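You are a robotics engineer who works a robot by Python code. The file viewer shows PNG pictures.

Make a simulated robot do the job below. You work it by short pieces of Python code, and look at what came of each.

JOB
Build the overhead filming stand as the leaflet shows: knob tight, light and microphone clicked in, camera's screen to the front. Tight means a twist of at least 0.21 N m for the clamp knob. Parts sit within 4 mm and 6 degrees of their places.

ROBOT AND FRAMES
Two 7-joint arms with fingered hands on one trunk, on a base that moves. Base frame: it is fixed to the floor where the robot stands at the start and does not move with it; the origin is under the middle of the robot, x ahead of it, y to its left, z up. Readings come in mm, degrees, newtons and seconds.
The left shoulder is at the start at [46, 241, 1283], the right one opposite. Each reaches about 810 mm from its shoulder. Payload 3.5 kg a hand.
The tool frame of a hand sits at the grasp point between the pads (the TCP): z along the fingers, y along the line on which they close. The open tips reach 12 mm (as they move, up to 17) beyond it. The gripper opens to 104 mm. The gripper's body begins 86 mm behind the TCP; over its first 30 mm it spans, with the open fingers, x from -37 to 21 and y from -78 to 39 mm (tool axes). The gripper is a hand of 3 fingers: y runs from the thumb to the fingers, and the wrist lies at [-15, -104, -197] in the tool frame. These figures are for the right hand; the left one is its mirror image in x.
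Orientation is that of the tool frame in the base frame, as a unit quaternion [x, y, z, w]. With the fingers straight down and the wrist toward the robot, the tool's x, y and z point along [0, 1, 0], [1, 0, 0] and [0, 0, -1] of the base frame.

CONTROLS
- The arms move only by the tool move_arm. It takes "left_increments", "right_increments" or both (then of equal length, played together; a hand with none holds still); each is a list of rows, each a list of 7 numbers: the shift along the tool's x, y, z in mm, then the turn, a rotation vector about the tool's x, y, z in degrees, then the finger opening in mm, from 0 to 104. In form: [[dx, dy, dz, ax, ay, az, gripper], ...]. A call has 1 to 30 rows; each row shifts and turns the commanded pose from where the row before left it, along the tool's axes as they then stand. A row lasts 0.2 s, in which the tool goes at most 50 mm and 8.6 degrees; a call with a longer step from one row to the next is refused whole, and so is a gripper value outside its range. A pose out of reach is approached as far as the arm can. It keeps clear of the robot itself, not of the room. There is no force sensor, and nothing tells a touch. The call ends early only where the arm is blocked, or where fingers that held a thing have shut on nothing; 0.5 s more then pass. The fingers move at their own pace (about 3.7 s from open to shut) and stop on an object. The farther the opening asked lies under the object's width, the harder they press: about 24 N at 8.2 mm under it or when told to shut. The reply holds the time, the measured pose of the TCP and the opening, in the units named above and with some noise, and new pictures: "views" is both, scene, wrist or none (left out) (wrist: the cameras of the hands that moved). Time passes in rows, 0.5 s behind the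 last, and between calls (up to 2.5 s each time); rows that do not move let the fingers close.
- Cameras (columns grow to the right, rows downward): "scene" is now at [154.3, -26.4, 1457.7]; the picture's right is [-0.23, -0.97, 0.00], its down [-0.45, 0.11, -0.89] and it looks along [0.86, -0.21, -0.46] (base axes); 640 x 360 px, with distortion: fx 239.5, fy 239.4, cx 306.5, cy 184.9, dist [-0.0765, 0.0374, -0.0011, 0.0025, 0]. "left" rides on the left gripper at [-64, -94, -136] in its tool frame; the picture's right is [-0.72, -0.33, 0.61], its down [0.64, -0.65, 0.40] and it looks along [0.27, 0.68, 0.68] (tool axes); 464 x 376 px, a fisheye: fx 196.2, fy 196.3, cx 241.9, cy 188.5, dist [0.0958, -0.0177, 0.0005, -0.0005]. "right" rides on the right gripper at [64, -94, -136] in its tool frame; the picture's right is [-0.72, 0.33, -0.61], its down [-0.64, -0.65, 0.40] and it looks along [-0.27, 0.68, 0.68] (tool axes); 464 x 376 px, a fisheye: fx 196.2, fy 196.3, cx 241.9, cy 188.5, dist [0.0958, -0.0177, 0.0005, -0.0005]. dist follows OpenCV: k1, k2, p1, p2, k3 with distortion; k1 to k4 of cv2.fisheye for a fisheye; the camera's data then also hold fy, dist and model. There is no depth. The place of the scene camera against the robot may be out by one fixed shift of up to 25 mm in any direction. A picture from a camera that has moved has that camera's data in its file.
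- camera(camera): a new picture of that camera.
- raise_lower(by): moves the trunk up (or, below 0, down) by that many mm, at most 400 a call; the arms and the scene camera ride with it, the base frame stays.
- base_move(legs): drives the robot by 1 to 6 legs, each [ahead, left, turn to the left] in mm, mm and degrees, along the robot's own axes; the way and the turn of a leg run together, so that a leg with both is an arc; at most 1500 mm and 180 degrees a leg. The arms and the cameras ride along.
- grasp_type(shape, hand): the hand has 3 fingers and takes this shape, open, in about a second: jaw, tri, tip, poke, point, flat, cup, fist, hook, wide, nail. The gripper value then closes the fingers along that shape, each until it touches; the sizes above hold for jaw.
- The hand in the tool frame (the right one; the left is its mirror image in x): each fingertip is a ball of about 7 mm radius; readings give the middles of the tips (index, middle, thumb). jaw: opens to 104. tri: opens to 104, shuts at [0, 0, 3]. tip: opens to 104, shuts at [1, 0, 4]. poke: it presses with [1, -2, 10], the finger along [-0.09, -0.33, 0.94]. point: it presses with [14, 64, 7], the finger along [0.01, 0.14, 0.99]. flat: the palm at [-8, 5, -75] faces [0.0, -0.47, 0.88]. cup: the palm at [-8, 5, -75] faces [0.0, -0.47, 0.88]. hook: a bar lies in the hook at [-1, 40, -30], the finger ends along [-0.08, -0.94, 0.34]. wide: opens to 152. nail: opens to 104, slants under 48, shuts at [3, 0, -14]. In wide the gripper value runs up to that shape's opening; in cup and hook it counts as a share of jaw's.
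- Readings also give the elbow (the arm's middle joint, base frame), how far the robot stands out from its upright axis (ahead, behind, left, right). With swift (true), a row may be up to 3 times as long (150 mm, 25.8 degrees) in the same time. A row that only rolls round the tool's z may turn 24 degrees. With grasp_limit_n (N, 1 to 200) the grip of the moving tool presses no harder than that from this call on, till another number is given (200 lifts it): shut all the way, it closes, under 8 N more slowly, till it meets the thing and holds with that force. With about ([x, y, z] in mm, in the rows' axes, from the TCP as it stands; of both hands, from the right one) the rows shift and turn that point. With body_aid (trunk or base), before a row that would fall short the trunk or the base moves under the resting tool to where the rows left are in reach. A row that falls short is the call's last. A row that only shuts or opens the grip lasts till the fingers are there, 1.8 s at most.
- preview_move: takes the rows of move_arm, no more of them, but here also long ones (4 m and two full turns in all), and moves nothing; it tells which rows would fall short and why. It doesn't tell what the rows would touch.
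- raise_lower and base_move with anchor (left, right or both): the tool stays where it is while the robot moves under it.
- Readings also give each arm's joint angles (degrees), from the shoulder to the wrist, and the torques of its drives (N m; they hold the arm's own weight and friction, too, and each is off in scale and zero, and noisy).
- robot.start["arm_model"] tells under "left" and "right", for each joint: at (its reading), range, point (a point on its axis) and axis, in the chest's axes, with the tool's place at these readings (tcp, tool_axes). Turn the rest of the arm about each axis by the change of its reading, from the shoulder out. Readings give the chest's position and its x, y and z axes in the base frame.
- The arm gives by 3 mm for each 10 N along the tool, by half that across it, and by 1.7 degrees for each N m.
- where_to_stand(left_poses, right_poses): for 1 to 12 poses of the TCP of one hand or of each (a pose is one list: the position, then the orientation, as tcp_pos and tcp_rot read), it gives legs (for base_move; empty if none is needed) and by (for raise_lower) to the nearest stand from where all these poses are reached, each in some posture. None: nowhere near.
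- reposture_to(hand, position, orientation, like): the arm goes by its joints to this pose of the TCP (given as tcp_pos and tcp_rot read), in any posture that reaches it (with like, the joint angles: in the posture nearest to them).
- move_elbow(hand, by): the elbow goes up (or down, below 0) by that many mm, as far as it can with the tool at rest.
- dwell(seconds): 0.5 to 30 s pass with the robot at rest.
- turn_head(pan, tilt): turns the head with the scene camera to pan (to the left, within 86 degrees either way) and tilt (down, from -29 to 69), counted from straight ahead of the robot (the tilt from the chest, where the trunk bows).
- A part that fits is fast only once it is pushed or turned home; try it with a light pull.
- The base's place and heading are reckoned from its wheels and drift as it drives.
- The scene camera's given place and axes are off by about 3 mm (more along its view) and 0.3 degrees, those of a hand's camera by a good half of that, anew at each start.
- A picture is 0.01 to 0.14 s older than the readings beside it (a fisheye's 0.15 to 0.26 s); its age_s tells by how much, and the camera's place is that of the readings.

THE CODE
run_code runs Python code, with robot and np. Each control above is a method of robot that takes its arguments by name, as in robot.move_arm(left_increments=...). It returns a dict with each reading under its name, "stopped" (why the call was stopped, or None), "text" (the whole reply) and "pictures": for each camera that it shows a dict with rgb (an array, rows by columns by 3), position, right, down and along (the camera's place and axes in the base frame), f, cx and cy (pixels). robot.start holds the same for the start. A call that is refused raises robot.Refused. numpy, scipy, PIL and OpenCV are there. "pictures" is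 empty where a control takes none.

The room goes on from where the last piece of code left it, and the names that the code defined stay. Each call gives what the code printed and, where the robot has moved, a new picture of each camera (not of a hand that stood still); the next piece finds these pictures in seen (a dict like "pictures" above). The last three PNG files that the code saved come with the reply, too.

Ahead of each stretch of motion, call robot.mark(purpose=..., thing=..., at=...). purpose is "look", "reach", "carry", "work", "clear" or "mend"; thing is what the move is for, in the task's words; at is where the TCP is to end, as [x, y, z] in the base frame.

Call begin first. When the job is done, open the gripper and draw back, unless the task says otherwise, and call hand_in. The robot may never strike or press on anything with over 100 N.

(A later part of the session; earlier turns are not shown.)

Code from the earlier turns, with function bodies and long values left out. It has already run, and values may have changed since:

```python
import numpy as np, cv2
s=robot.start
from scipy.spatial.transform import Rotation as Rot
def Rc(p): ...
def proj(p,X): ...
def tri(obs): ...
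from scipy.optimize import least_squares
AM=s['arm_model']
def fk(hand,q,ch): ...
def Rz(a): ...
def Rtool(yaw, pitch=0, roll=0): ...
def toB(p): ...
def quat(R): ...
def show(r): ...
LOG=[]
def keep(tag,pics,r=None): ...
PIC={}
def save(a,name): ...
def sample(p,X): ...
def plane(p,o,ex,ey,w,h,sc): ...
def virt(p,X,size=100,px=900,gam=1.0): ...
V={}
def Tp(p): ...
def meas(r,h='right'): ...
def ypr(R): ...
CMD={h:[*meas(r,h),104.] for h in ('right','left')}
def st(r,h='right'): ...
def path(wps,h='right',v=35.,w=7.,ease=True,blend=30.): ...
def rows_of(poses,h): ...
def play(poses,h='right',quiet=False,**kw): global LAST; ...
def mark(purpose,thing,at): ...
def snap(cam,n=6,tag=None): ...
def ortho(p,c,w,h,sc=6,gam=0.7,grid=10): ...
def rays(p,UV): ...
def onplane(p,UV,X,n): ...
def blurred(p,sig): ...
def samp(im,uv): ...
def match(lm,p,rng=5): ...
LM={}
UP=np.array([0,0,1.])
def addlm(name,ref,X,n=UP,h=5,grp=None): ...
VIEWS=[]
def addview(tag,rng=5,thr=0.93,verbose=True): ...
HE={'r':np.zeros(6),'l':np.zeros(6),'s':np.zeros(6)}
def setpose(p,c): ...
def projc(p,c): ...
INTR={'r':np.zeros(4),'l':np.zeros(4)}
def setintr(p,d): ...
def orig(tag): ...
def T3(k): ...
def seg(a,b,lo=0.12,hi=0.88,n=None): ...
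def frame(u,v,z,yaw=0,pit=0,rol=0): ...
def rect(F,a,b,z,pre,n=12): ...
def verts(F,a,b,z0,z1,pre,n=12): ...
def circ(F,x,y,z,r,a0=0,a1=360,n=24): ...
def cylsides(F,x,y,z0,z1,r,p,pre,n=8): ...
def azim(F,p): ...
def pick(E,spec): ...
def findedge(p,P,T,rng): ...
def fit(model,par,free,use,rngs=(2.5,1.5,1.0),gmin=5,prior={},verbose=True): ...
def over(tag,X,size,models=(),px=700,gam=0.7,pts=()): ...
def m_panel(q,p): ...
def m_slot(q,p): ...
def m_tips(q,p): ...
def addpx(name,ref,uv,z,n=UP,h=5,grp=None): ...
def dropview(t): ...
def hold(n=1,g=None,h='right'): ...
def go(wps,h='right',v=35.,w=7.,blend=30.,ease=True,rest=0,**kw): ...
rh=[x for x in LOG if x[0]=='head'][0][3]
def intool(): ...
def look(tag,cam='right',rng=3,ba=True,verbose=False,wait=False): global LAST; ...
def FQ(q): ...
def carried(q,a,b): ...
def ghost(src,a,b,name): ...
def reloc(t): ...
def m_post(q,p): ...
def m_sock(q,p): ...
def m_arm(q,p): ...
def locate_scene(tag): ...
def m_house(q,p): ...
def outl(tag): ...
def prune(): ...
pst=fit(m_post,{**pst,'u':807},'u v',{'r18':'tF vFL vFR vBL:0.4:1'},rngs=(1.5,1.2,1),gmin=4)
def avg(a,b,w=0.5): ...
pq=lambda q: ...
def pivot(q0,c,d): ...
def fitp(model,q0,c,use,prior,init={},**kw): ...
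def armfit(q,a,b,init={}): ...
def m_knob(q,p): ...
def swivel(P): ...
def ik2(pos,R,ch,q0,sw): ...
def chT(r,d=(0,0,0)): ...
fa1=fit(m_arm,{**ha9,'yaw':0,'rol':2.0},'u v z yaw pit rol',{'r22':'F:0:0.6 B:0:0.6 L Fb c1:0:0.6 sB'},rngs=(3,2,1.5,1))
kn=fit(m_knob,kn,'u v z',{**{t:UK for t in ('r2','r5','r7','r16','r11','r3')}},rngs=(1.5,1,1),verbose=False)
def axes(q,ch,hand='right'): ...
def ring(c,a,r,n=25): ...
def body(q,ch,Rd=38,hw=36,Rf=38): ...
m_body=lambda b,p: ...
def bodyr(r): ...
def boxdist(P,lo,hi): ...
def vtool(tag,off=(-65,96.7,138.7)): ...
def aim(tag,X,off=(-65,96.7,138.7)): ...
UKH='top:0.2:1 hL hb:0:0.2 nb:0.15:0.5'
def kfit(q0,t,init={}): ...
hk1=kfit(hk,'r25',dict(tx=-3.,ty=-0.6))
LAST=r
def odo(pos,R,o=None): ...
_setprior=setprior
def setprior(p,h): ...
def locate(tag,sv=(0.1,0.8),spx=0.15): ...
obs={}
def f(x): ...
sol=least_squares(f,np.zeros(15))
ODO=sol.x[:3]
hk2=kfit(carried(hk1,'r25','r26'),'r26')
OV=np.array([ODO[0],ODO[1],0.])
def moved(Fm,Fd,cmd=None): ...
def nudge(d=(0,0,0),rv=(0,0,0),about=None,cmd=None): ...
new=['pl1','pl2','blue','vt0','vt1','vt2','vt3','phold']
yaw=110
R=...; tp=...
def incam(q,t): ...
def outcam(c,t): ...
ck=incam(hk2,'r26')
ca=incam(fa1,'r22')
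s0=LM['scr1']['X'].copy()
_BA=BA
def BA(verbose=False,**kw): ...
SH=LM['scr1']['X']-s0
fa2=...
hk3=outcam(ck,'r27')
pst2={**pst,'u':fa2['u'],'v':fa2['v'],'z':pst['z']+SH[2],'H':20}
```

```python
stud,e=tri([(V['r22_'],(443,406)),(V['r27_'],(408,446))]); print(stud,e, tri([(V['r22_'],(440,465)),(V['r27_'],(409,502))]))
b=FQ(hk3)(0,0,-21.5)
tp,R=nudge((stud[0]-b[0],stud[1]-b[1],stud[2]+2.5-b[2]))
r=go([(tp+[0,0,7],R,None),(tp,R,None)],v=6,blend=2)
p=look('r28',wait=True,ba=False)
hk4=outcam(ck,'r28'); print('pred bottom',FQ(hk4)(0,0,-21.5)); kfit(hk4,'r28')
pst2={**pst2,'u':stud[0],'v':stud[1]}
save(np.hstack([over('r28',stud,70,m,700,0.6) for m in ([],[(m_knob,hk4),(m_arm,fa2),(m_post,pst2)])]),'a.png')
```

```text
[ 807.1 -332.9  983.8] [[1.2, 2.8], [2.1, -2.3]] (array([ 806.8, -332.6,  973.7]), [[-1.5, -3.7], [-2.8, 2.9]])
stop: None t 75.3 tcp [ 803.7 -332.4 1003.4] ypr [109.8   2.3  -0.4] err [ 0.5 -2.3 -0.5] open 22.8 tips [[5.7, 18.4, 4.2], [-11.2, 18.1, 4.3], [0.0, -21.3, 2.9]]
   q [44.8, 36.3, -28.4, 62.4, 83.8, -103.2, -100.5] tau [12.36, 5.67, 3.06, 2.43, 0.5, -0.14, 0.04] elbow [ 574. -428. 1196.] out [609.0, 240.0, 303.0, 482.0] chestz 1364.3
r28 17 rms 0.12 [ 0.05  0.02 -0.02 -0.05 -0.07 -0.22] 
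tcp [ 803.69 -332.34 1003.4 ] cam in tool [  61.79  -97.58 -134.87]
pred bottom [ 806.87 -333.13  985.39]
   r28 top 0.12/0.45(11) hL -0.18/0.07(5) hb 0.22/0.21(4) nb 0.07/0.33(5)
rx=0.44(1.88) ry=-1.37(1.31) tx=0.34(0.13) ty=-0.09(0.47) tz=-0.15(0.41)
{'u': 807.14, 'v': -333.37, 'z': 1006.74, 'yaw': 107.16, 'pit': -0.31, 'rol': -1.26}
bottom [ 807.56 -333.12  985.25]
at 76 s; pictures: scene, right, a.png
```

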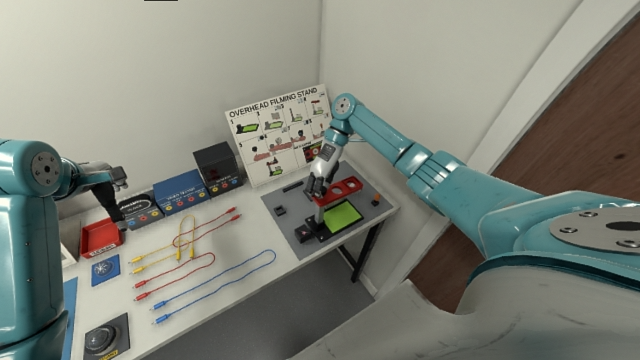

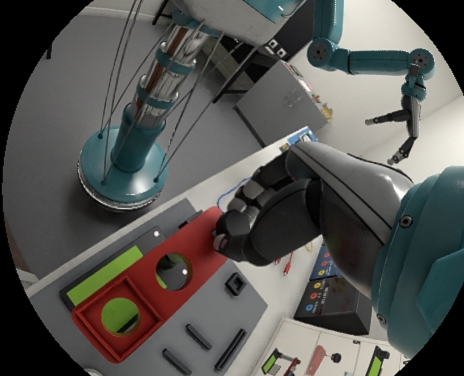

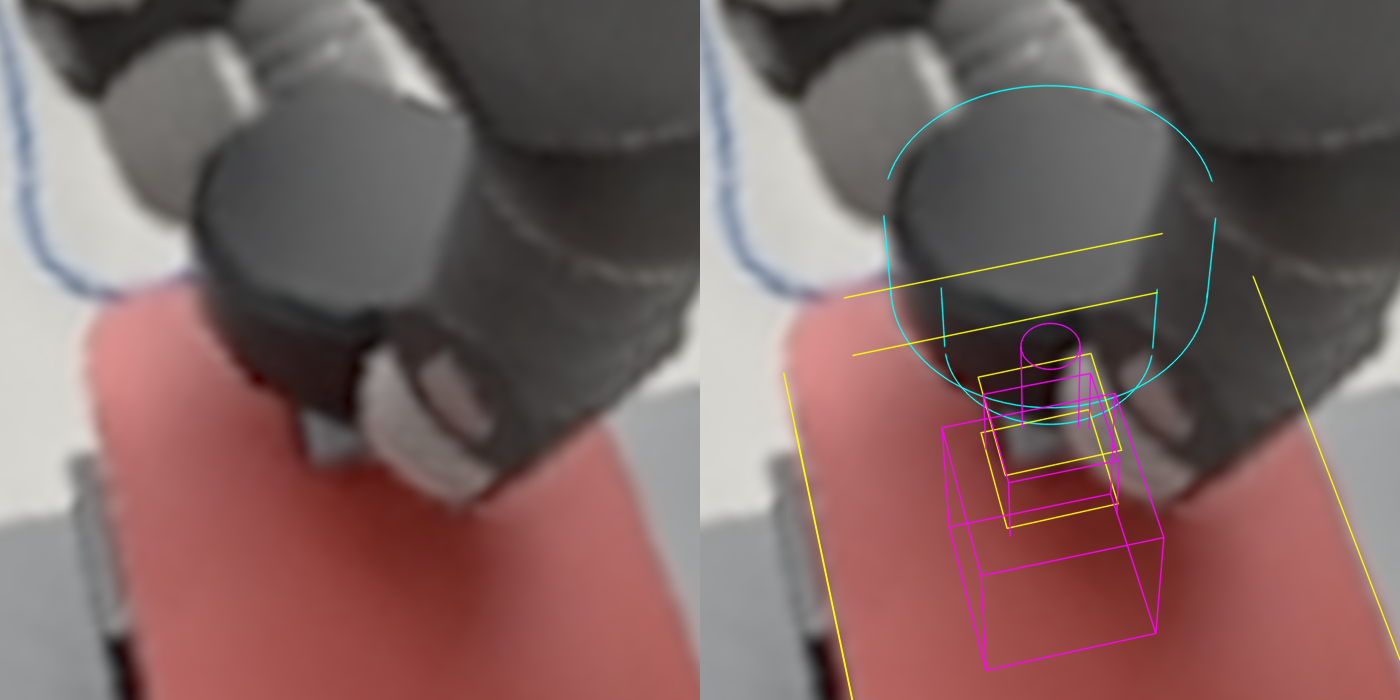

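```python
def wrench(r,r0):
    q=np.array(r['right_joint angles']); ch=chT(r); t,R,P=fk('right',q,ch); A=axes(q,ch)
    J=np.array([np.r_[np.cross(A[i],t-P[i])/1000,A[i][2]] for i in range(7)]); w=1/np.array([.6,.6,.25,.25,.09,.09,.05])
    d=np.array(r['right_joint torques'])-r0['right_joint torques']
    return -np.linalg.lstsq(J*w[:,None],d*w,rcond=None)[0]
rfree=LAST
for i in range(4):
    tp,R=nudge((0,0,-4 if i==0 else -2.5)); r=go([(tp,R,None)],v=2.5,quiet=True); e=meas(r)[0]-tp
    print(meas(r)[0],e,wrench(r,rfree),r['right_fingertips'])
    if e[2]>0.9: break
p=look('r29',ba=False)
hk5=outcam(ck,'r29'); print('pred bottom',FQ(hk5)(0,0,-21.5)); kfit(hk5,'r29')
save(np.hstack([over('r29',stud,70,m,700,0.6) for m in ([],[(m_knob,hk5),(m_arm,fa2),(m_post,pst2)])]),'a.png')
```

```text
[ 803.15 -332.07  999.1 ] [ 0.02 -1.91 -0.79] [-0.2  -0.11  0.28  0.02] [[6.0, 17.0, 2.7], [-11.2, 18.1, 4.3], [-0.7, -20.3, 2.5]]
[ 801.92 -332.31  997.7 ] [-1.21 -2.15  0.31] [-0.19 -0.26  0.92 -0.01] [[7.7, 16.8, 2.0], [-12.4, 18.6, 3.8], [-0.1, -19.6, 3.6]]
[ 802.62 -332.43  995.4 ] [-0.51 -2.27  0.51] [-0.31  0.16  1.39 -0.  ] [[7.7, 16.8, 2.0], [-10.5, 18.4, 3.6], [-0.1, -19.6, 3.6]]
[ 802.65 -332.33  994.9 ] [-0.48 -2.17  2.51] [-0.43 -0.36  3.85 -0.04] [[7.7, 16.8, 2.0], [-10.5, 18.4, 3.6], [-0.1, -19.6, 3.6]]
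r29 17 rms 0.10 [-0.    0.01 -0.03  0.25  0.28 -0.04] 
tcp [ 802.65 -332.33  994.9 ] cam in tool [  60.87  -97.56 -135.14]
pred bottom [ 806.63 -332.96  977.  ]
   r29 top 0.04/0.53(12) hL -0.02/0.08(6) hb 0.02/0.14(4) nb 0.07/0.12(5)
rx=1.87(2.47) ry=0.03(1.20) tx=0.29(0.11) ty=0.61(0.50) tz=-0.17(0.41)
{'u': 806.99, 'v': -332.68, 'z': 998.33, 'yaw': 107.16, 'pit': -2.11, 'rol': -0.44}
bottom [ 806.91 -331.87  976.84]
at 78 s; pictures: scene, right, a.png
```

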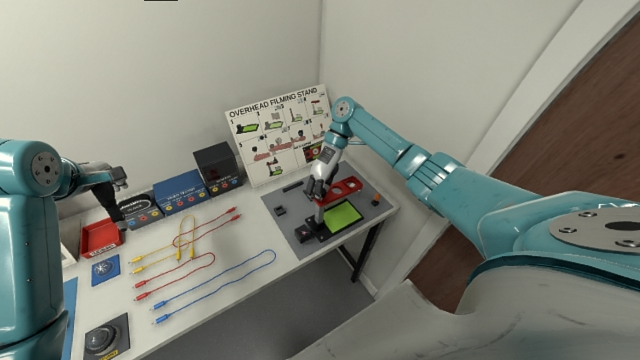

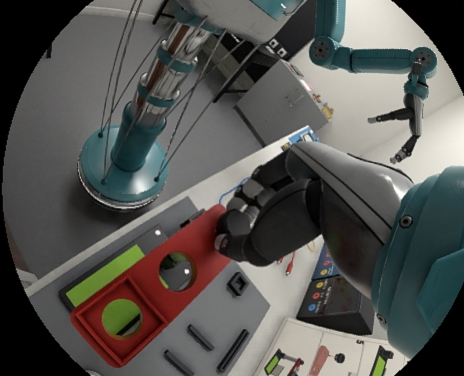

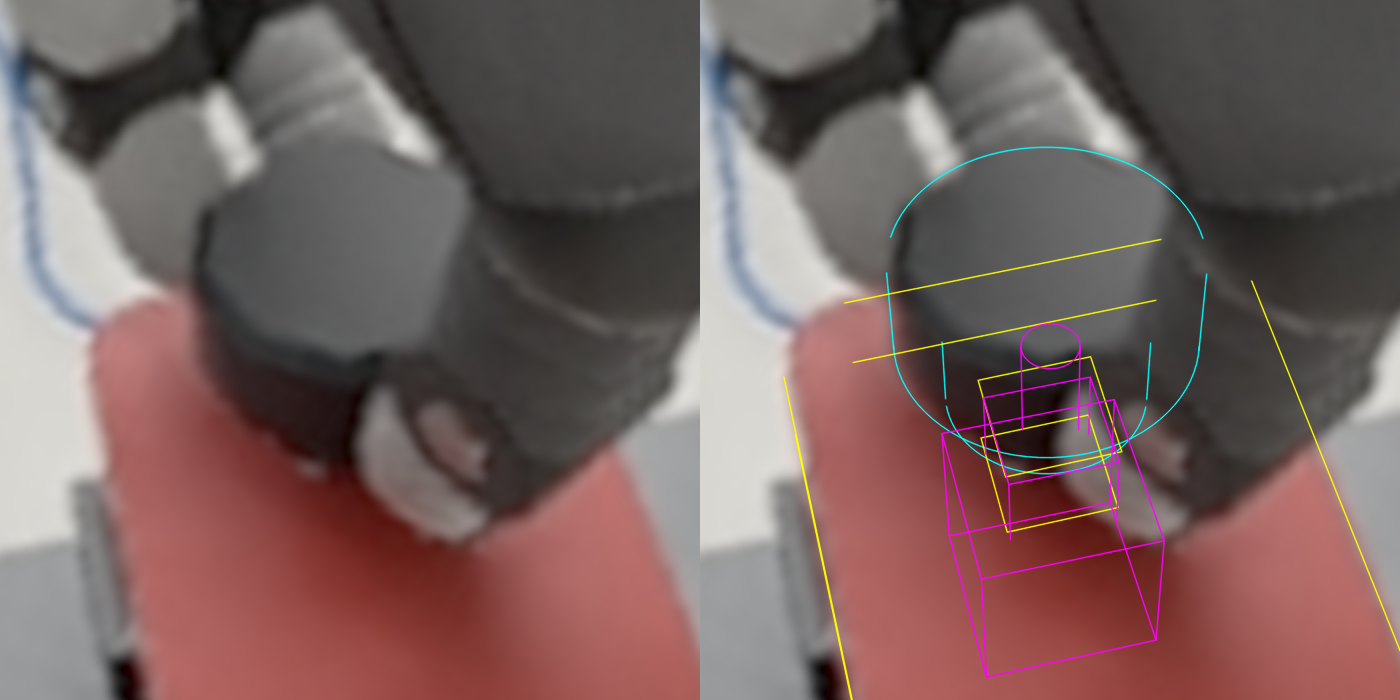

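```python
KC=[np.copy(x) for x in CMD['right']]; AX=np.array([807.0,-333.0,990])
def kpose(yaw,dz=0): return nudge((0,0,dz),(0,0,yaw-110),AX,KC)
def arc(y0,y1,z0,z1,g,step=8.4):
    n=int(np.ceil(abs(y1-y0)/step)); return [(*kpose(y0+(y1-y0)*i/n,z0+(z1-z0)*i/n),g) for i in range(1,n+1)]
# gravity model from free-air readings, for force estimates
def regress(r):
    q=np.array(r['right_joint angles']); ch=chT(r); m=AM['right']; t,R,P=fk('right',q,ch); A=axes(q,ch); Ri=np.eye(3); Y=np.zeros((7,21))
    for k in range(7):
        a=np.array(m['axis'][k]); Ri=Ri@Rot.from_rotvec(a/np.linalg.norm(a)*np.radians(q[k]-m['at'][k])).as_matrix()
        for i in range(k+1): Y[i,3*k:3*k+3]=np.cross(UP,A[i])@ch[1]@Ri
    return np.hstack([Y,np.eye(7)])
FREE=[s,rh]+[x[3] for x in LOG if x[0] in('repost','drive')][1:]+[PIC[t]['r'] for t in 'r2 r3 r4 r5 r6 r7 r8 r11 r12 r13 r16 r17 r18 r19 r22 r23 r24 r25 r26 r27 r28'.split()]
SG=np.array([.6,.6,.2,.2,.07,.08,.05])
def gfit():
    global GP
    Y=np.vstack([regress(r)/SG[:,None] for r in FREE]+[np.eye(28)*0.3]); y=np.r_[np.concatenate([np.array(r['right_joint torques'])/SG for r in FREE]),np.zeros(28)]
    GP=np.linalg.lstsq(Y,y,rcond=None)[0]; print('resid',np.std([r['right_joint torques']-regress(r)@GP for r in FREE],0))
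def force(r):
    q=np.array(r['right_joint angles']); ch=chT(r); t,R,P=fk('right',q,ch); A=axes(q,ch)
    J=np.array([np.r_[np.cross(A[i],t-P[i])/1000,A[i][2]] for i in range(7)]); d=r['right_joint torques']-regress(r)@GP
    return -np.linalg.lstsq(J/SG[:,None],d/SG,rcond=None)[0]
gfit(); print('noise',np.std([force(r) for r in FREE],0),'now',force(LAST),'r14',force(PIC['r14']['r']))
mark('work','clamp knob',KC[0])
for i,(y0,y1) in enumerate([(110,27),(27,-55)]):
    r=play(arc(y0,y1,0,0,19)); print('F',force(r))
    t='r%d'%(30+i); p=look(t,ba=False); q=outcam(ck,t); print('pred bottom',FQ(q)(0,0,-21.5))
    if r['stopped'] or abs(force(r)[3])>0.25 or np.hypot(*force(r)[:2])>8: break
save(np.hstack([over(t,stud,70,[(m_knob,outcam(ck,t)),(m_arm,fa2),(m_post,pst2)],700,0.6) for t in ('r30','r31') if t in PIC]),'a.png')
```

```text
resid [0.4  0.62 0.1  0.15 0.03 0.07 0.03]
noise [0.3  0.19 0.42 0.04] now [-0.61  0.06  2.92 -0.05] r14 [0.29 0.4  4.66 0.03]
stop: None t 80.7 tcp [ 803.7 -328.6  994.8] ypr [27.2  2.2 -0.7] err [-1.5 -2.2  2.4] open 23.9 tips [[7.7, 16.8, 2.0], [-10.6, 16.7, 2.7], [0.2, -19.9, 3.4]]
   q [9.6, 41.0, -8.8, 106.9, 49.2, -65.5, -10.2] tau [6.01, 7.51, 3.2, 2.4, 0.06, 0.34, 0.08] elbow [ 441. -454. 1138.] out [609.0, 240.0, 303.0, 508.0] chestz 1364.3
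F [-0.1   0.27  2.28  0.07]
r30 12 rms 0.20 [ 0.94 -0.51 -1.18 -1.    0.21 -0.14] ['scr1', 'scr2', 'gBL', 'gBR', 'gFL', 'gFR', 'matBL', 'matFL', 'jack', 'pl1', 'pl2', 'phold']
tcp [ 803.72 -328.58  994.8 ] cam in tool [  58.63  -95.56 -133.79]
pred bottom [ 807.22 -330.95  976.1 ]
stop: None t 83.0 tcp [ 808.7 -329.1  994.9] ypr [-55.    2.1  -0.2] err [-0.5 -1.2  2.5] open 23.9 tips [[7.7, 16.8, 2.0], [-10.6, 16.7, 2.7], [0.2, -20.2, 3.2]]
   q [15.8, 11.9, -13.2, 107.5, -21.6, -101.3, 59.3] tau [9.07, 1.57, 1.11, 2.97, -0.01, 0.71, 0.22] elbow [ 484. -317. 1083.] out [609.0, 240.0, 303.0, 363.0] chestz 1364.7
F [-2.68 -0.64  2.93  0.11]
r31 1 rms 0.02 [ 0.05  0.03  0.    0.32 -0.49  0.39] ['scr2']
tcp [ 808.69 -329.09  994.9 ] cam in tool [  59.58  -91.52 -134.8 ]
pred bottom [ 807.25 -335.49  977.21]
at 83 s; pictures: scene, right, a.png
```

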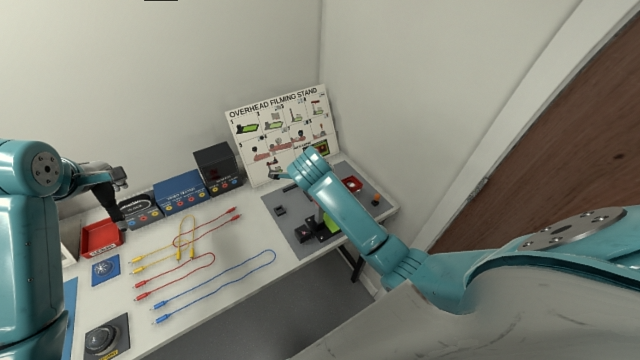

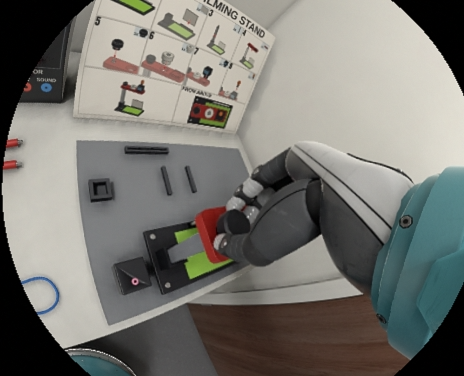

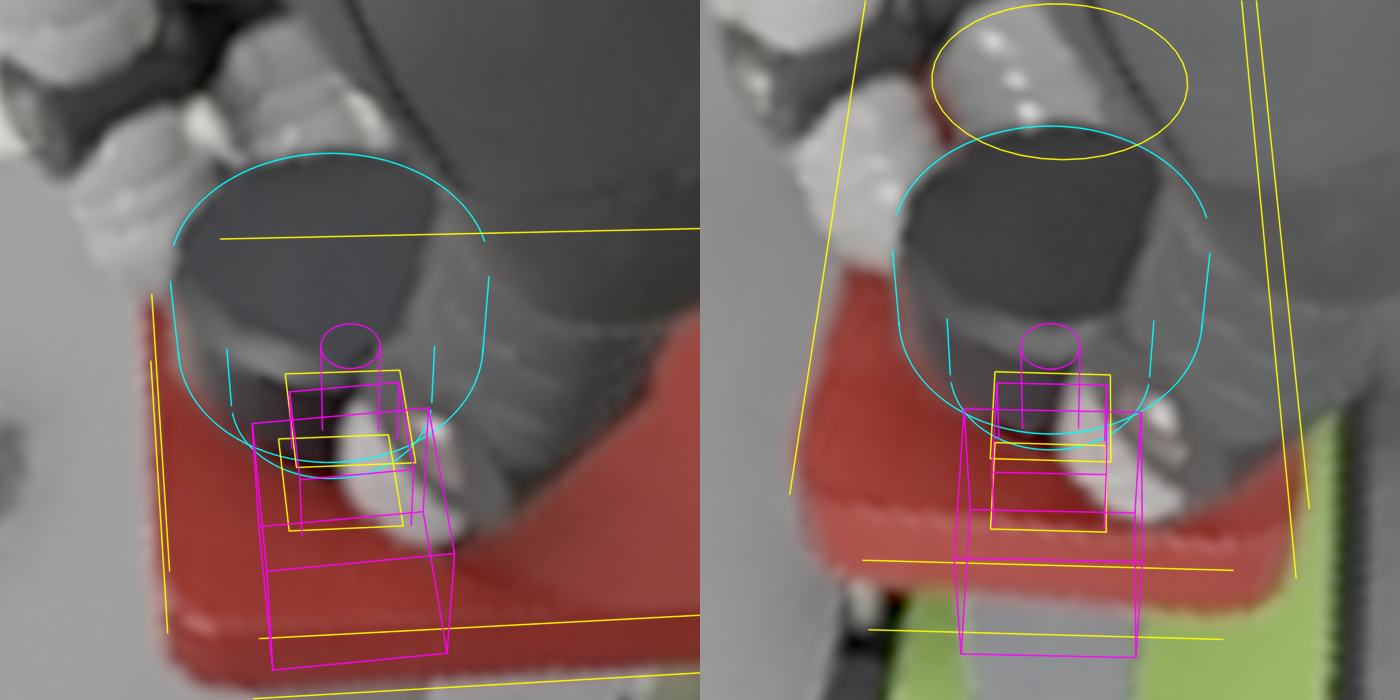

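```python
r=play([(*kpose(-55,2.2),19),(*kpose(-55,2.2),44)])
p=look('r32',ba=True,rng=4)
def kfree(q0,use,pr=None):
    q=fitp(m_knob,q0,FQ(q0)(0,0,-7),use,pr or dict(rx=1,ry=1,tx=3,ty=3,tz=3),rngs=(2,1.5,1)); pq(q); print('bottom',FQ(q)(0,0,-21.5)); return q
k32=kfree({**kn,'u':807.2,'v':-333,'z':998.5,'yaw':0},{'r32':'top hL hb:0:0.2 nb:0.15:0.9 hb:0.85:1'},dict(rx=1,ry=1,tx=3,ty=0.7,tz=3))
fa3=fit(m_arm,fa2,'u v z yaw',{'r32':'L Lb B:0:0.15'},rngs=(2,1.5,1),prior=dict(z=0.3))
save(np.hstack([over('r32',stud,90,m,800,0.6) for m in ([],[(m_knob,k32),(m_arm,fa3),(m_post,pst2)])]),'a.png')
```

```text
stop: None t 84.4 tcp [ 810.3 -329.6  995.6] ypr [-54.8   2.1  -0.4] err [ 1.1 -1.7  1. ] open 43.6 tips [[6.5, 28.4, 4.3], [-11.1, 29.6, 3.6], [0.4, -30.2, 3.4]]
   q [16.0, 12.0, -13.2, 107.6, -21.4, -101.5, 59.1] tau [8.76, 2.51, 1.42, 3.47, -0.22, 0.32, 0.05] elbow [ 483. -319. 1084.] out [609.0, 240.0, 303.0, 370.0] chestz 1364.7
HE [-0.09  0.16 -0.08  1.48  3.62  0.75] [0.08 0.07 0.07 1.17 0.86 1.22] [-0.14 -0.04 -0.17  3.   -0.81 -1.96] intr {'r': array([-0.11, -0.36, -0.42, -0.03]), 'l': array([ 0.01, -0.04, -0.02, -0.06])} cost 158.0
r32 26 rms 0.12 [ 0.   -0.07 -0.01 -1.26 -1.28 -1.75] 
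tcp [ 810.32 -329.6   995.6 ] cam in tool [  61.59  -93.97 -135.66]
   r32 top 0.04/0.48(15) hL 0.20/0.26(6) hb 0.19/0.29(6) nb -0.13/0.41(13)
rx=-0.23(0.99) ry=-1.31(1.25) tx=-0.00(0.15) ty=-3.53(0.68) tz=-3.68(0.75)
{'u': 807.04, 'v': -336.5, 'z': 994.82, 'yaw': 0.0, 'pit': -1.31, 'rol': -0.23}
bottom [ 807.53 -336.59  973.33]
   r32 L -0.21/0.34(11) Lb 0.14/0.14(12) B 0.00/0.09(5)
u=805.92(0.15) v=-333.81(0.22) z=973.30(0.31) yaw=0.45(0.58)
at 84 s; pictures: scene, right, a.png
```

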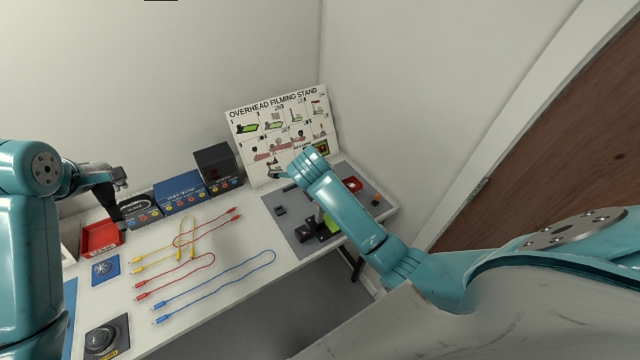

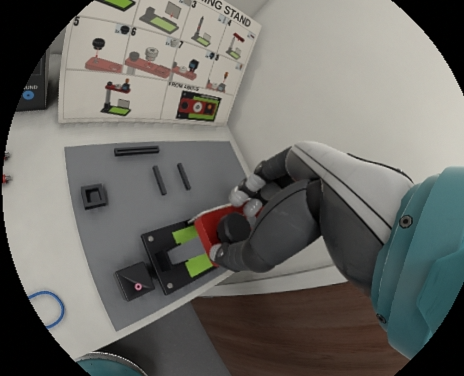

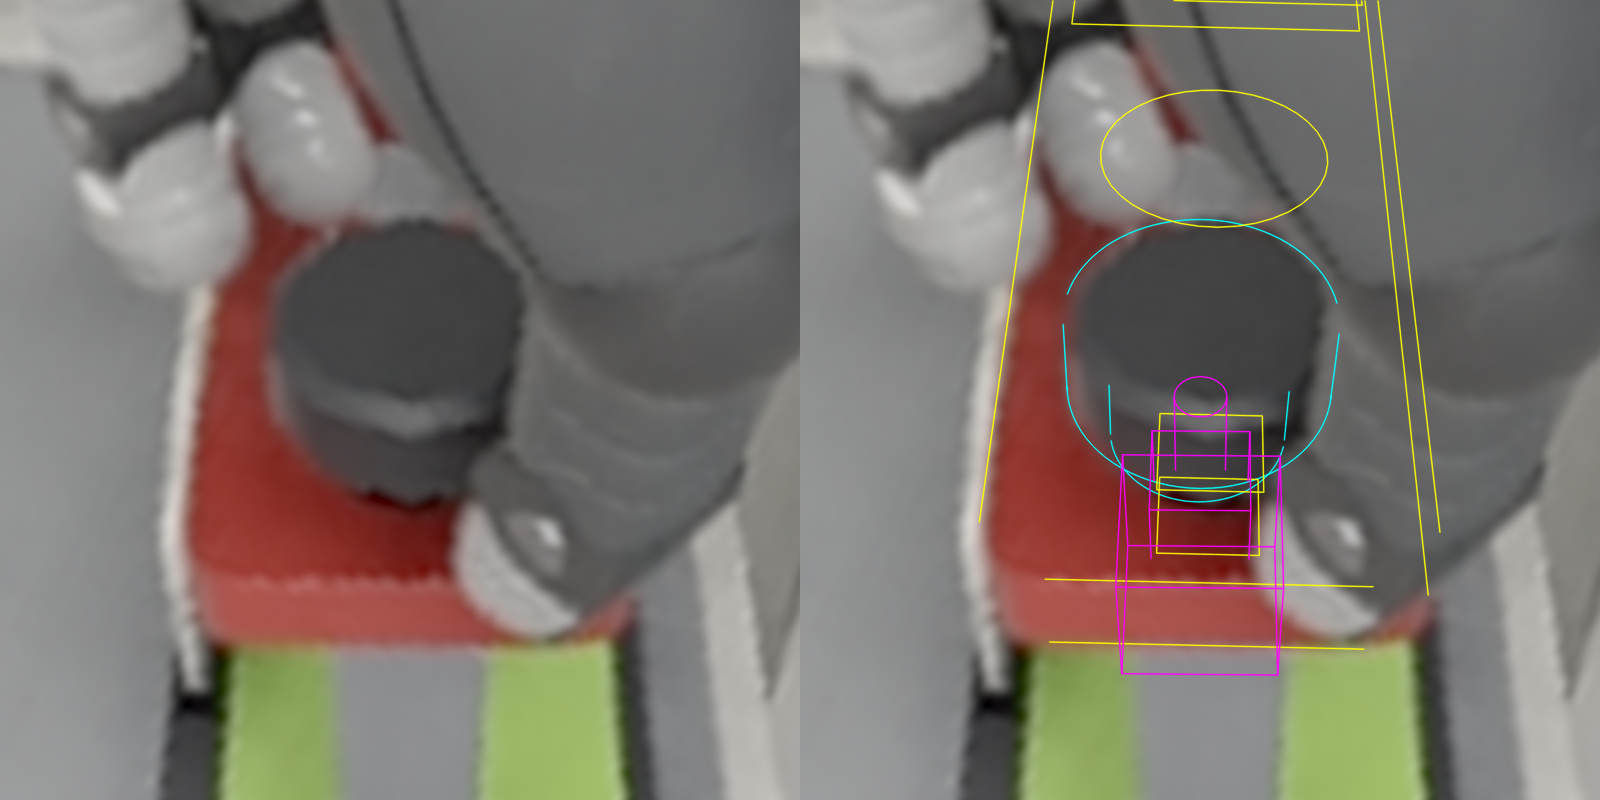

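```python
PIC['r32']['loose']=2.5
r=play(arc(-55,110,2.2,1.8,44)+[(*kpose(110,1.8),19)]*2); print('F',force(r))
p=look('r33',ba=True)
k33=kfree({**kn,'u':807.2,'v':-333.5,'z':998,'yaw':0},{'r32':'top hL hb:0:0.2 nb:0.15:0.7','r33':UKH})
fa3=fit(m_arm,fa2,'u v z yaw pit rol',{'r32':'L Lb','r33':'F B:0.3:1 c1 c2 R'},rngs=(2,1.5,1))
save(np.hstack([over(t,stud,90,[(m_knob,k33),(m_arm,fa3)],800,0.6) for t in ('r32','r33')]),'a.png')
```

```text
stop: None t 90.0 tcp [ 804.8 -331.6  994.6] ypr [109.8   2.2  -0.2] err [ 1.6 -1.5  0.4] open 26.2 tips [[6.5, 19.6, 3.2], [-11.8, 19.7, 4.3], [0.9, -18.9, 1.4]]
   q [45.9, 37.1, -32.5, 60.5, 86.0, -100.8, -101.7] tau [13.47, 5.91, 3.43, 2.53, 0.63, -0.26, 0.07] elbow [ 575. -432. 1200.] out [609.0, 240.0, 303.0, 484.0] chestz 1364.0
F [-0.03  0.24 -1.59 -0.01]
HE [-0.09  0.16 -0.07  1.62  2.96  1.33] [0.07 0.07 0.07 1.14 0.85 1.2 ] [-0.12 -0.04 -0.16  2.4  -0.99 -1.45] intr {'r': array([-0.2 , -0.43, -0.61, -0.01]), 'l': array([ 0.01, -0.05, -0.01, -0.06])} cost 161.5
r33 18 rms 0.13 [-0.   -0.03 -0.05 -0.32  0.14  0.09] 
tcp [ 804.75 -331.63  994.6 ] cam in tool [  63.1   -98.25 -134.64]
   r32 top -0.13/0.58(15) hL -0.46/0.59(6) hb -0.29/0.69(4) nb -0.11/0.44(10)
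   r33 top -0.07/0.34(10) hL -0.30/0.05(6) hb -0.25/0.06(4) nb -0.34/0.31(6)
rx=-0.55(1.12) ry=-0.34(0.86) tx=-0.49(0.11) ty=1.45(0.18) tz=1.04(0.11)
{'u': 806.66, 'v': -331.99, 'z': 999.04, 'yaw': 0.0, 'pit': -0.34, 'rol': -0.55}
bottom [ 806.79 -332.19  977.54]
   r32 L -0.21/0.17(9) Lb 0.12/0.14(12)
   r33 F 0.13/0.19(30) B -0.16/0.33(21) c1 -0.18/0.27(35) c2 -0.30/0.45(31) R 0.04/0.09(12)
u=806.14(0.09) v=-331.68(0.04) z=976.49(0.12) yaw=1.56(0.08) pit=-0.90(0.49) rol=5.64(0.10)
at 90 s; pictures: scene, right, a.png
```

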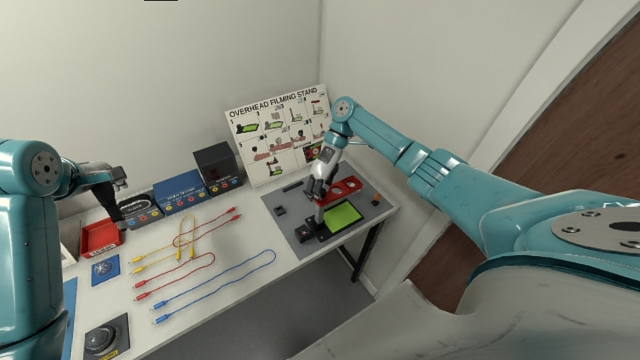

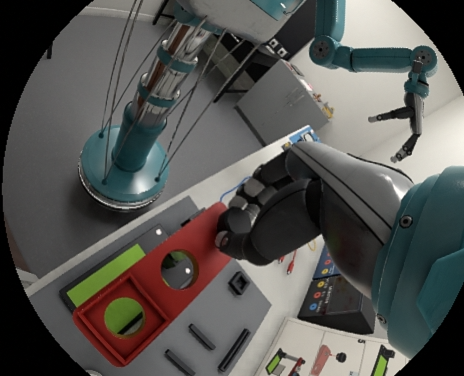

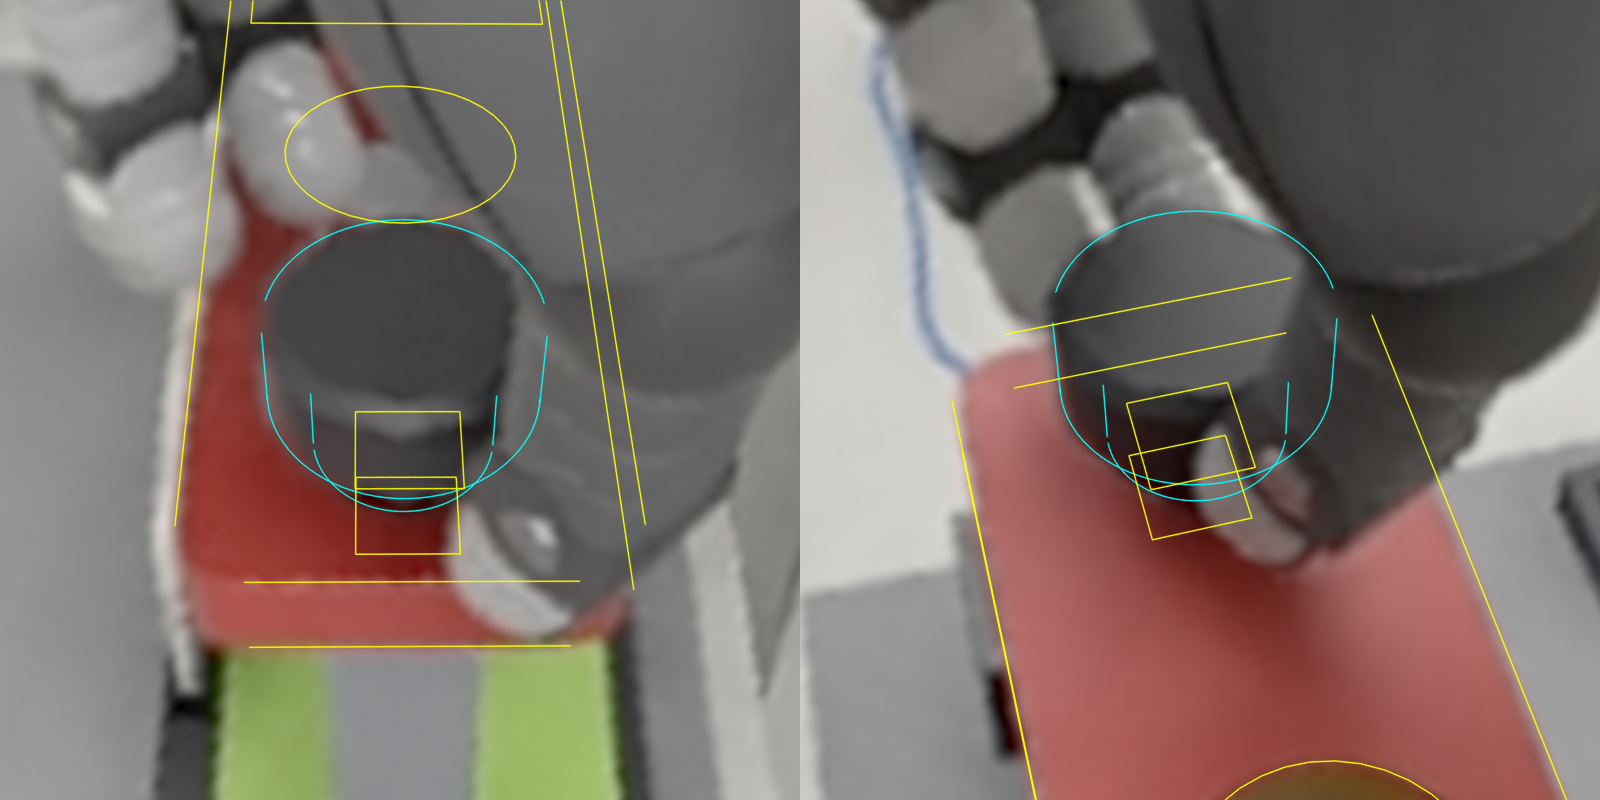

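```python
def stroke(ys,z0,z1,g=19,lim=0.27):
    zs=np.linspace(z0,z1,len(ys))
    for i in range(len(ys)-1):
        r=play(arc(ys[i],ys[i+1],zs[i],zs[i+1],g),quiet=True); F=force(r); p_,R_=meas(r)
        print('yaw',ys[i+1],'meas',ypr(R_),'tcp',p_,'err',p_-CMD['right'][0],'open',r['right_opening'],r['right_fingertips'],'F',F,'tau',r['right_joint torques'][4:])
        if r['stopped'] or abs(F[3])>lim or np.hypot(*F[:2])>8: return False
    return True
ok=stroke([110,27,-55],-0.3,-0.8)
p=look('r34',wait=True,ba=False,rng=4)
q=outcam(ck,'r34'); print('pred bottom',FQ(q)(0,0,-21.5))
save(np.hstack([over(t,stud,90,[(m_arm,fa2)],800,0.6) for t in ('r32','r34')]),'a.png')
```

```text
yaw 27 meas [27.06  1.94 -0.18] tcp [ 803.07 -327.64  993.2 ] err [-2.16 -1.28  1.36] open 25.5 [[6.7, 17.4, 3.6], [-11.3, 19.2, 3.2], [-1.3, -18.4, 2.0]] F [-2.76  0.11  1.23  0.04] tau [-0.1, 0.95, 0.06]
yaw -55 meas [-55.19   1.95  -0.19] tcp [ 810.25 -327.8   993.7 ] err [1.02 0.13 2.11] open 25.4 [[6.7, 17.4, 3.6], [-11.3, 19.2, 3.2], [-1.3, -18.4, 2.0]] F [-4.73  1.93  0.67  0.1 ] tau [-0.76, 1.17, 0.28]
r34 26 rms 0.14 [ 0.06 -0.06 -0.09 -2.03 -0.87 -1.76] 
tcp [ 810.13 -327.86  993.7 ] cam in tool [  61.65  -93.45 -134.99]
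pred bottom [ 809.54 -331.18  975.9 ]
at 95 s; pictures: scene, right, a.png
```

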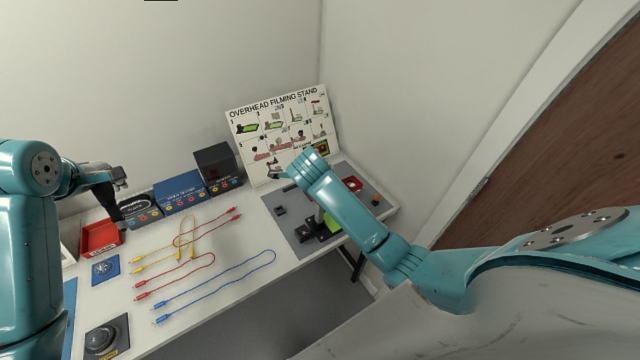

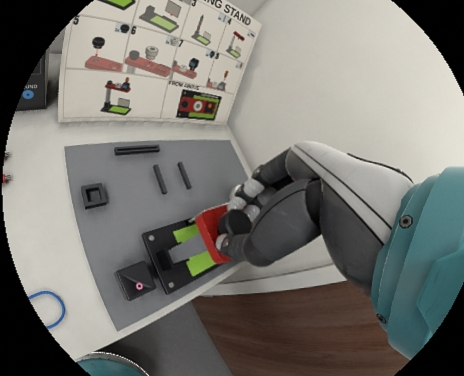

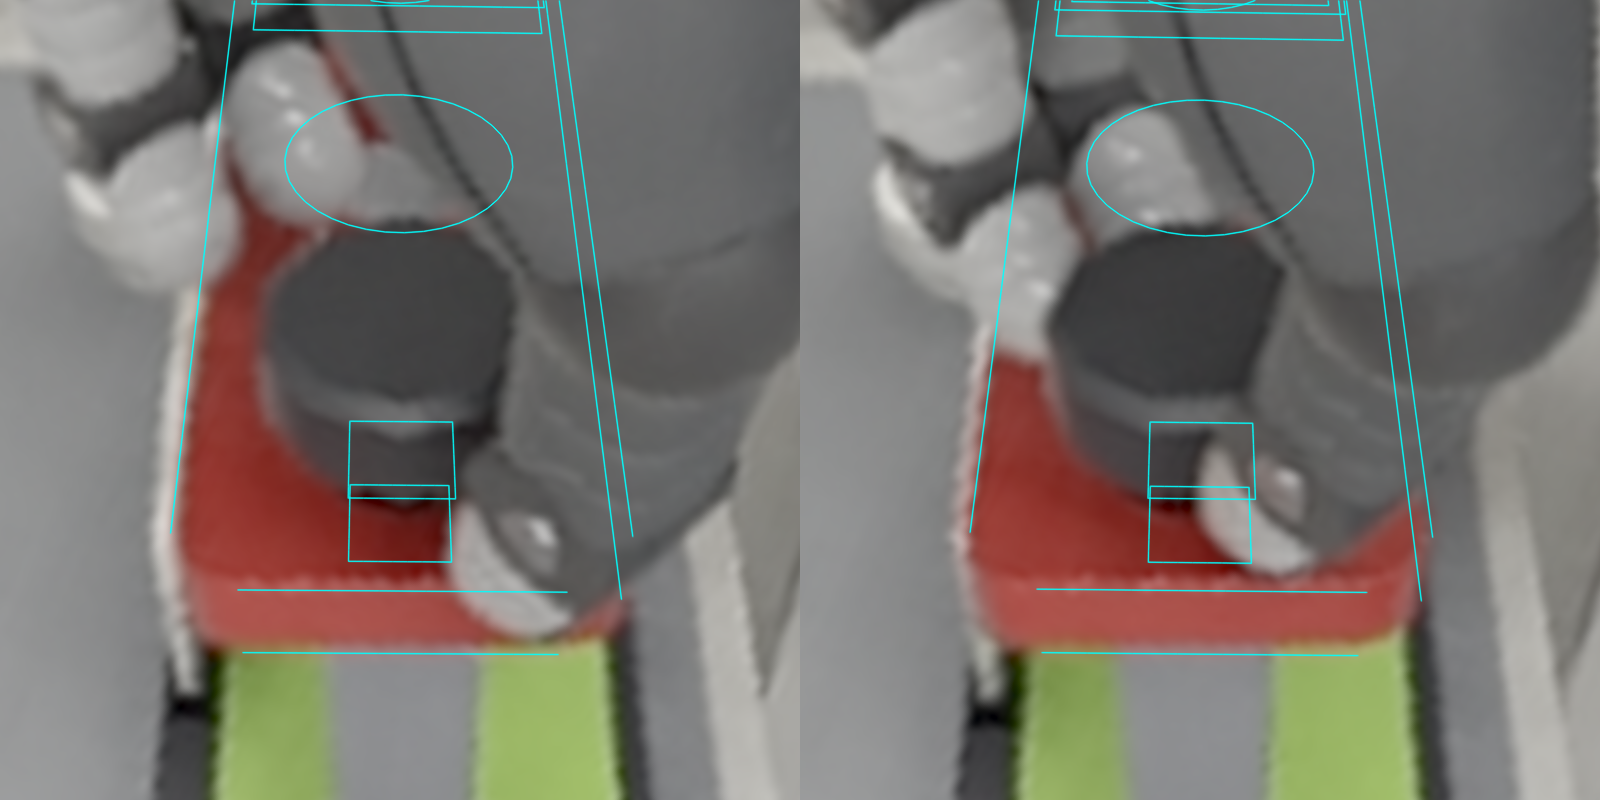

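```python
KY=[-55,27,110]; KU=[-2.2,-1.3,-0.5]; KV=[0.5,0,-0.5]
def kpose(yaw,dz=0): return nudge((np.interp(yaw,KY,KU),np.interp(yaw,KY,KV),dz),(0,0,yaw-110),AX,KC)
def regrip(y,dz,y1=110):
    r=play([(*kpose(y,dz),19),(*kpose(y,dz),44)]+arc(y,y1,dz,dz,44)+[(*kpose(y1,dz),19)]*2,quiet=True); print('regrip',r['stopped'],r['right_opening'],force(r),'out',r['stands out'][3]); return r
r=regrip(-55,0.6)
p=look('r35',ba=False)
fa4=fit(m_arm,fa2,'u v z yaw rol',{'r35':'F B:0.3:1 c1 c2 R'},rngs=(2.5,1.5,1),verbose=False); pq(fa4)
ok=stroke([110,27,-55],-0.8,-1.5)
p=look('r36',wait=True,ba=False,rng=4)
save(np.hstack([over(t,stud,90,[(m_arm,fa2)],600,0.6) for t in ('r32','r34','r36')]),'a.png')
```

```text
regrip None 25.6 [-0.18  0.09 -0.86  0.04] out 486.0
r35 17 rms 0.10 [ 0.08  0.04  0.01  0.1  -0.43  0.22] 
tcp [ 803.62 -331.9   992.9 ] cam in tool [  62.01  -97.72 -135.52]
{'u': 807.02, 'v': -331.12, 'z': 975.54, 'yaw': 0.77, 'pit': -1.09, 'rol': 5.14}
yaw 27 meas [26.71  2.24 -0.3 ] tcp [ 805.23 -328.43  993.  ] err [ 1.3  -2.07  1.76] open 24.5 [[6.7, 17.1, 4.4], [-11.0, 18.3, 3.5], [0.3, -18.2, 3.0]] F [-2.93 -0.48  2.09  0.03] tau [-0.04, 0.92, 0.07]
yaw -55 meas [-54.93   1.85  -0.14] tcp [ 807.51 -328.2   992.9 ] err [ 0.47 -0.76  2.01] open 25.1 [[6.8, 17.6, 2.8], [-11.0, 18.3, 3.5], [1.1, -18.8, 2.0]] F [1.11 1.87 2.32 0.06] tau [-0.49, -0.13, 0.02]
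r36 25 rms 0.13 [ 0.05 -0.02 -0.05 -2.09 -1.12 -1.74] 
tcp [ 807.54 -328.1   992.9 ] cam in tool [  62.77  -93.16 -134.61]
at 108 s; pictures: scene, a.png
```

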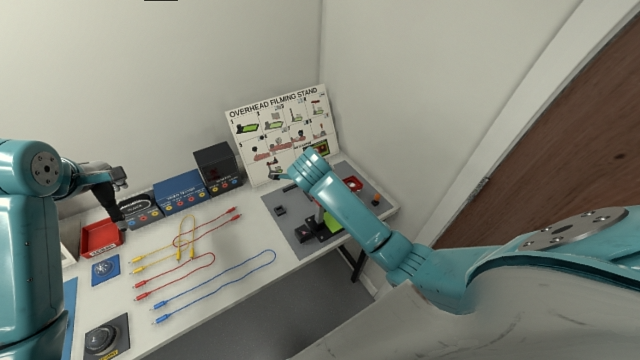

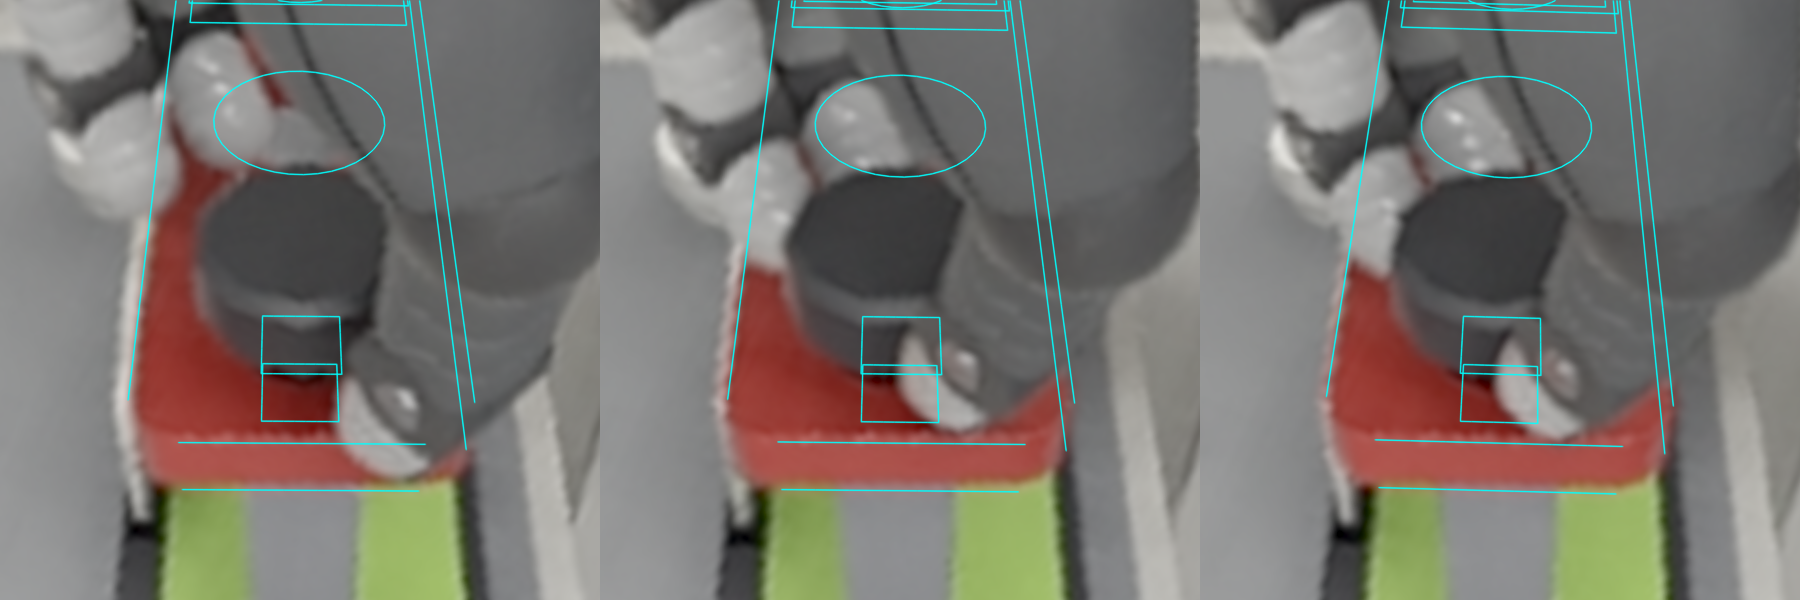

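```python
KU=[-1.9,-2.2,-0.5]; KV=[1.1,0,-0.5]
r=regrip(-55,-0.2)
p=look('r37',ba=False)
fa4=fit(m_arm,fa4,'u v z yaw rol',{'r37':'F B:0.3:1 c1 c2 R'},rngs=(2.5,1.5,1),verbose=False); pq(fa4)
ok=stroke([110,55,0,-55],-1.5,-2.2)
p=look('r38',wait=True,ba=False,rng=4)
save(np.hstack([over(t,stud,90,[(m_arm,fa2)],600,0.6) for t in ('r36','r37','r38')]),'a.png')
```

```text
regrip None 23.7 [-0.76  0.27 -0.83 -0.03] out 489.0
r37 18 rms 0.09 [ 0.   -0.07 -0.05 -0.22  0.15  0.33] 
tcp [ 803.07 -332.99  993.  ] cam in tool [  61.91  -98.08 -135.43]
{'u': 806.97, 'v': -331.87, 'z': 975.58, 'yaw': 0.98, 'pit': -1.09, 'rol': 5.33}
yaw 55 meas [55.11  2.58 -0.18] tcp [ 801.45 -328.81  992.6 ] err [-0.84 -1.41  1.94] open 24.5 [[5.8, 18.0, 3.9], [-11.4, 19.6, 4.3], [0.2, -17.9, 1.7]] F [-2.25 -0.46  1.14  0.03] tau [0.29, 0.8, 0.03]
yaw 0 meas [-0.15  2.04 -0.06] tcp [ 805.22 -327.79  991.9 ] err [ 0.57 -1.96  1.48] open 24.7 [[5.8, 18.0, 3.9], [-11.4, 19.6, 4.3], [1.6, -17.8, 2.1]] F [0.6  2.19 1.48 0.05] tau [-0.41, 0.07, 0.01]
yaw -55 meas [-54.93   1.54  -0.25] tcp [ 807.17 -328.61  992.7 ] err [-0.17 -1.78  2.51] open 24.8 [[6.6, 17.8, 2.7], [-10.7, 19.8, 2.9], [1.0, -18.0, 2.0]] F [1.73 2.93 2.3  0.06] tau [-0.63, -0.33, -0.01]
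r38 25 rms 0.13 [ 0.01 -0.17  0.   -2.98 -1.96 -1.57] 
tcp [ 807.04 -328.68  992.7 ] cam in tool [  63.9   -93.31 -135.08]
at 121 s; pictures: scene, a.png
```

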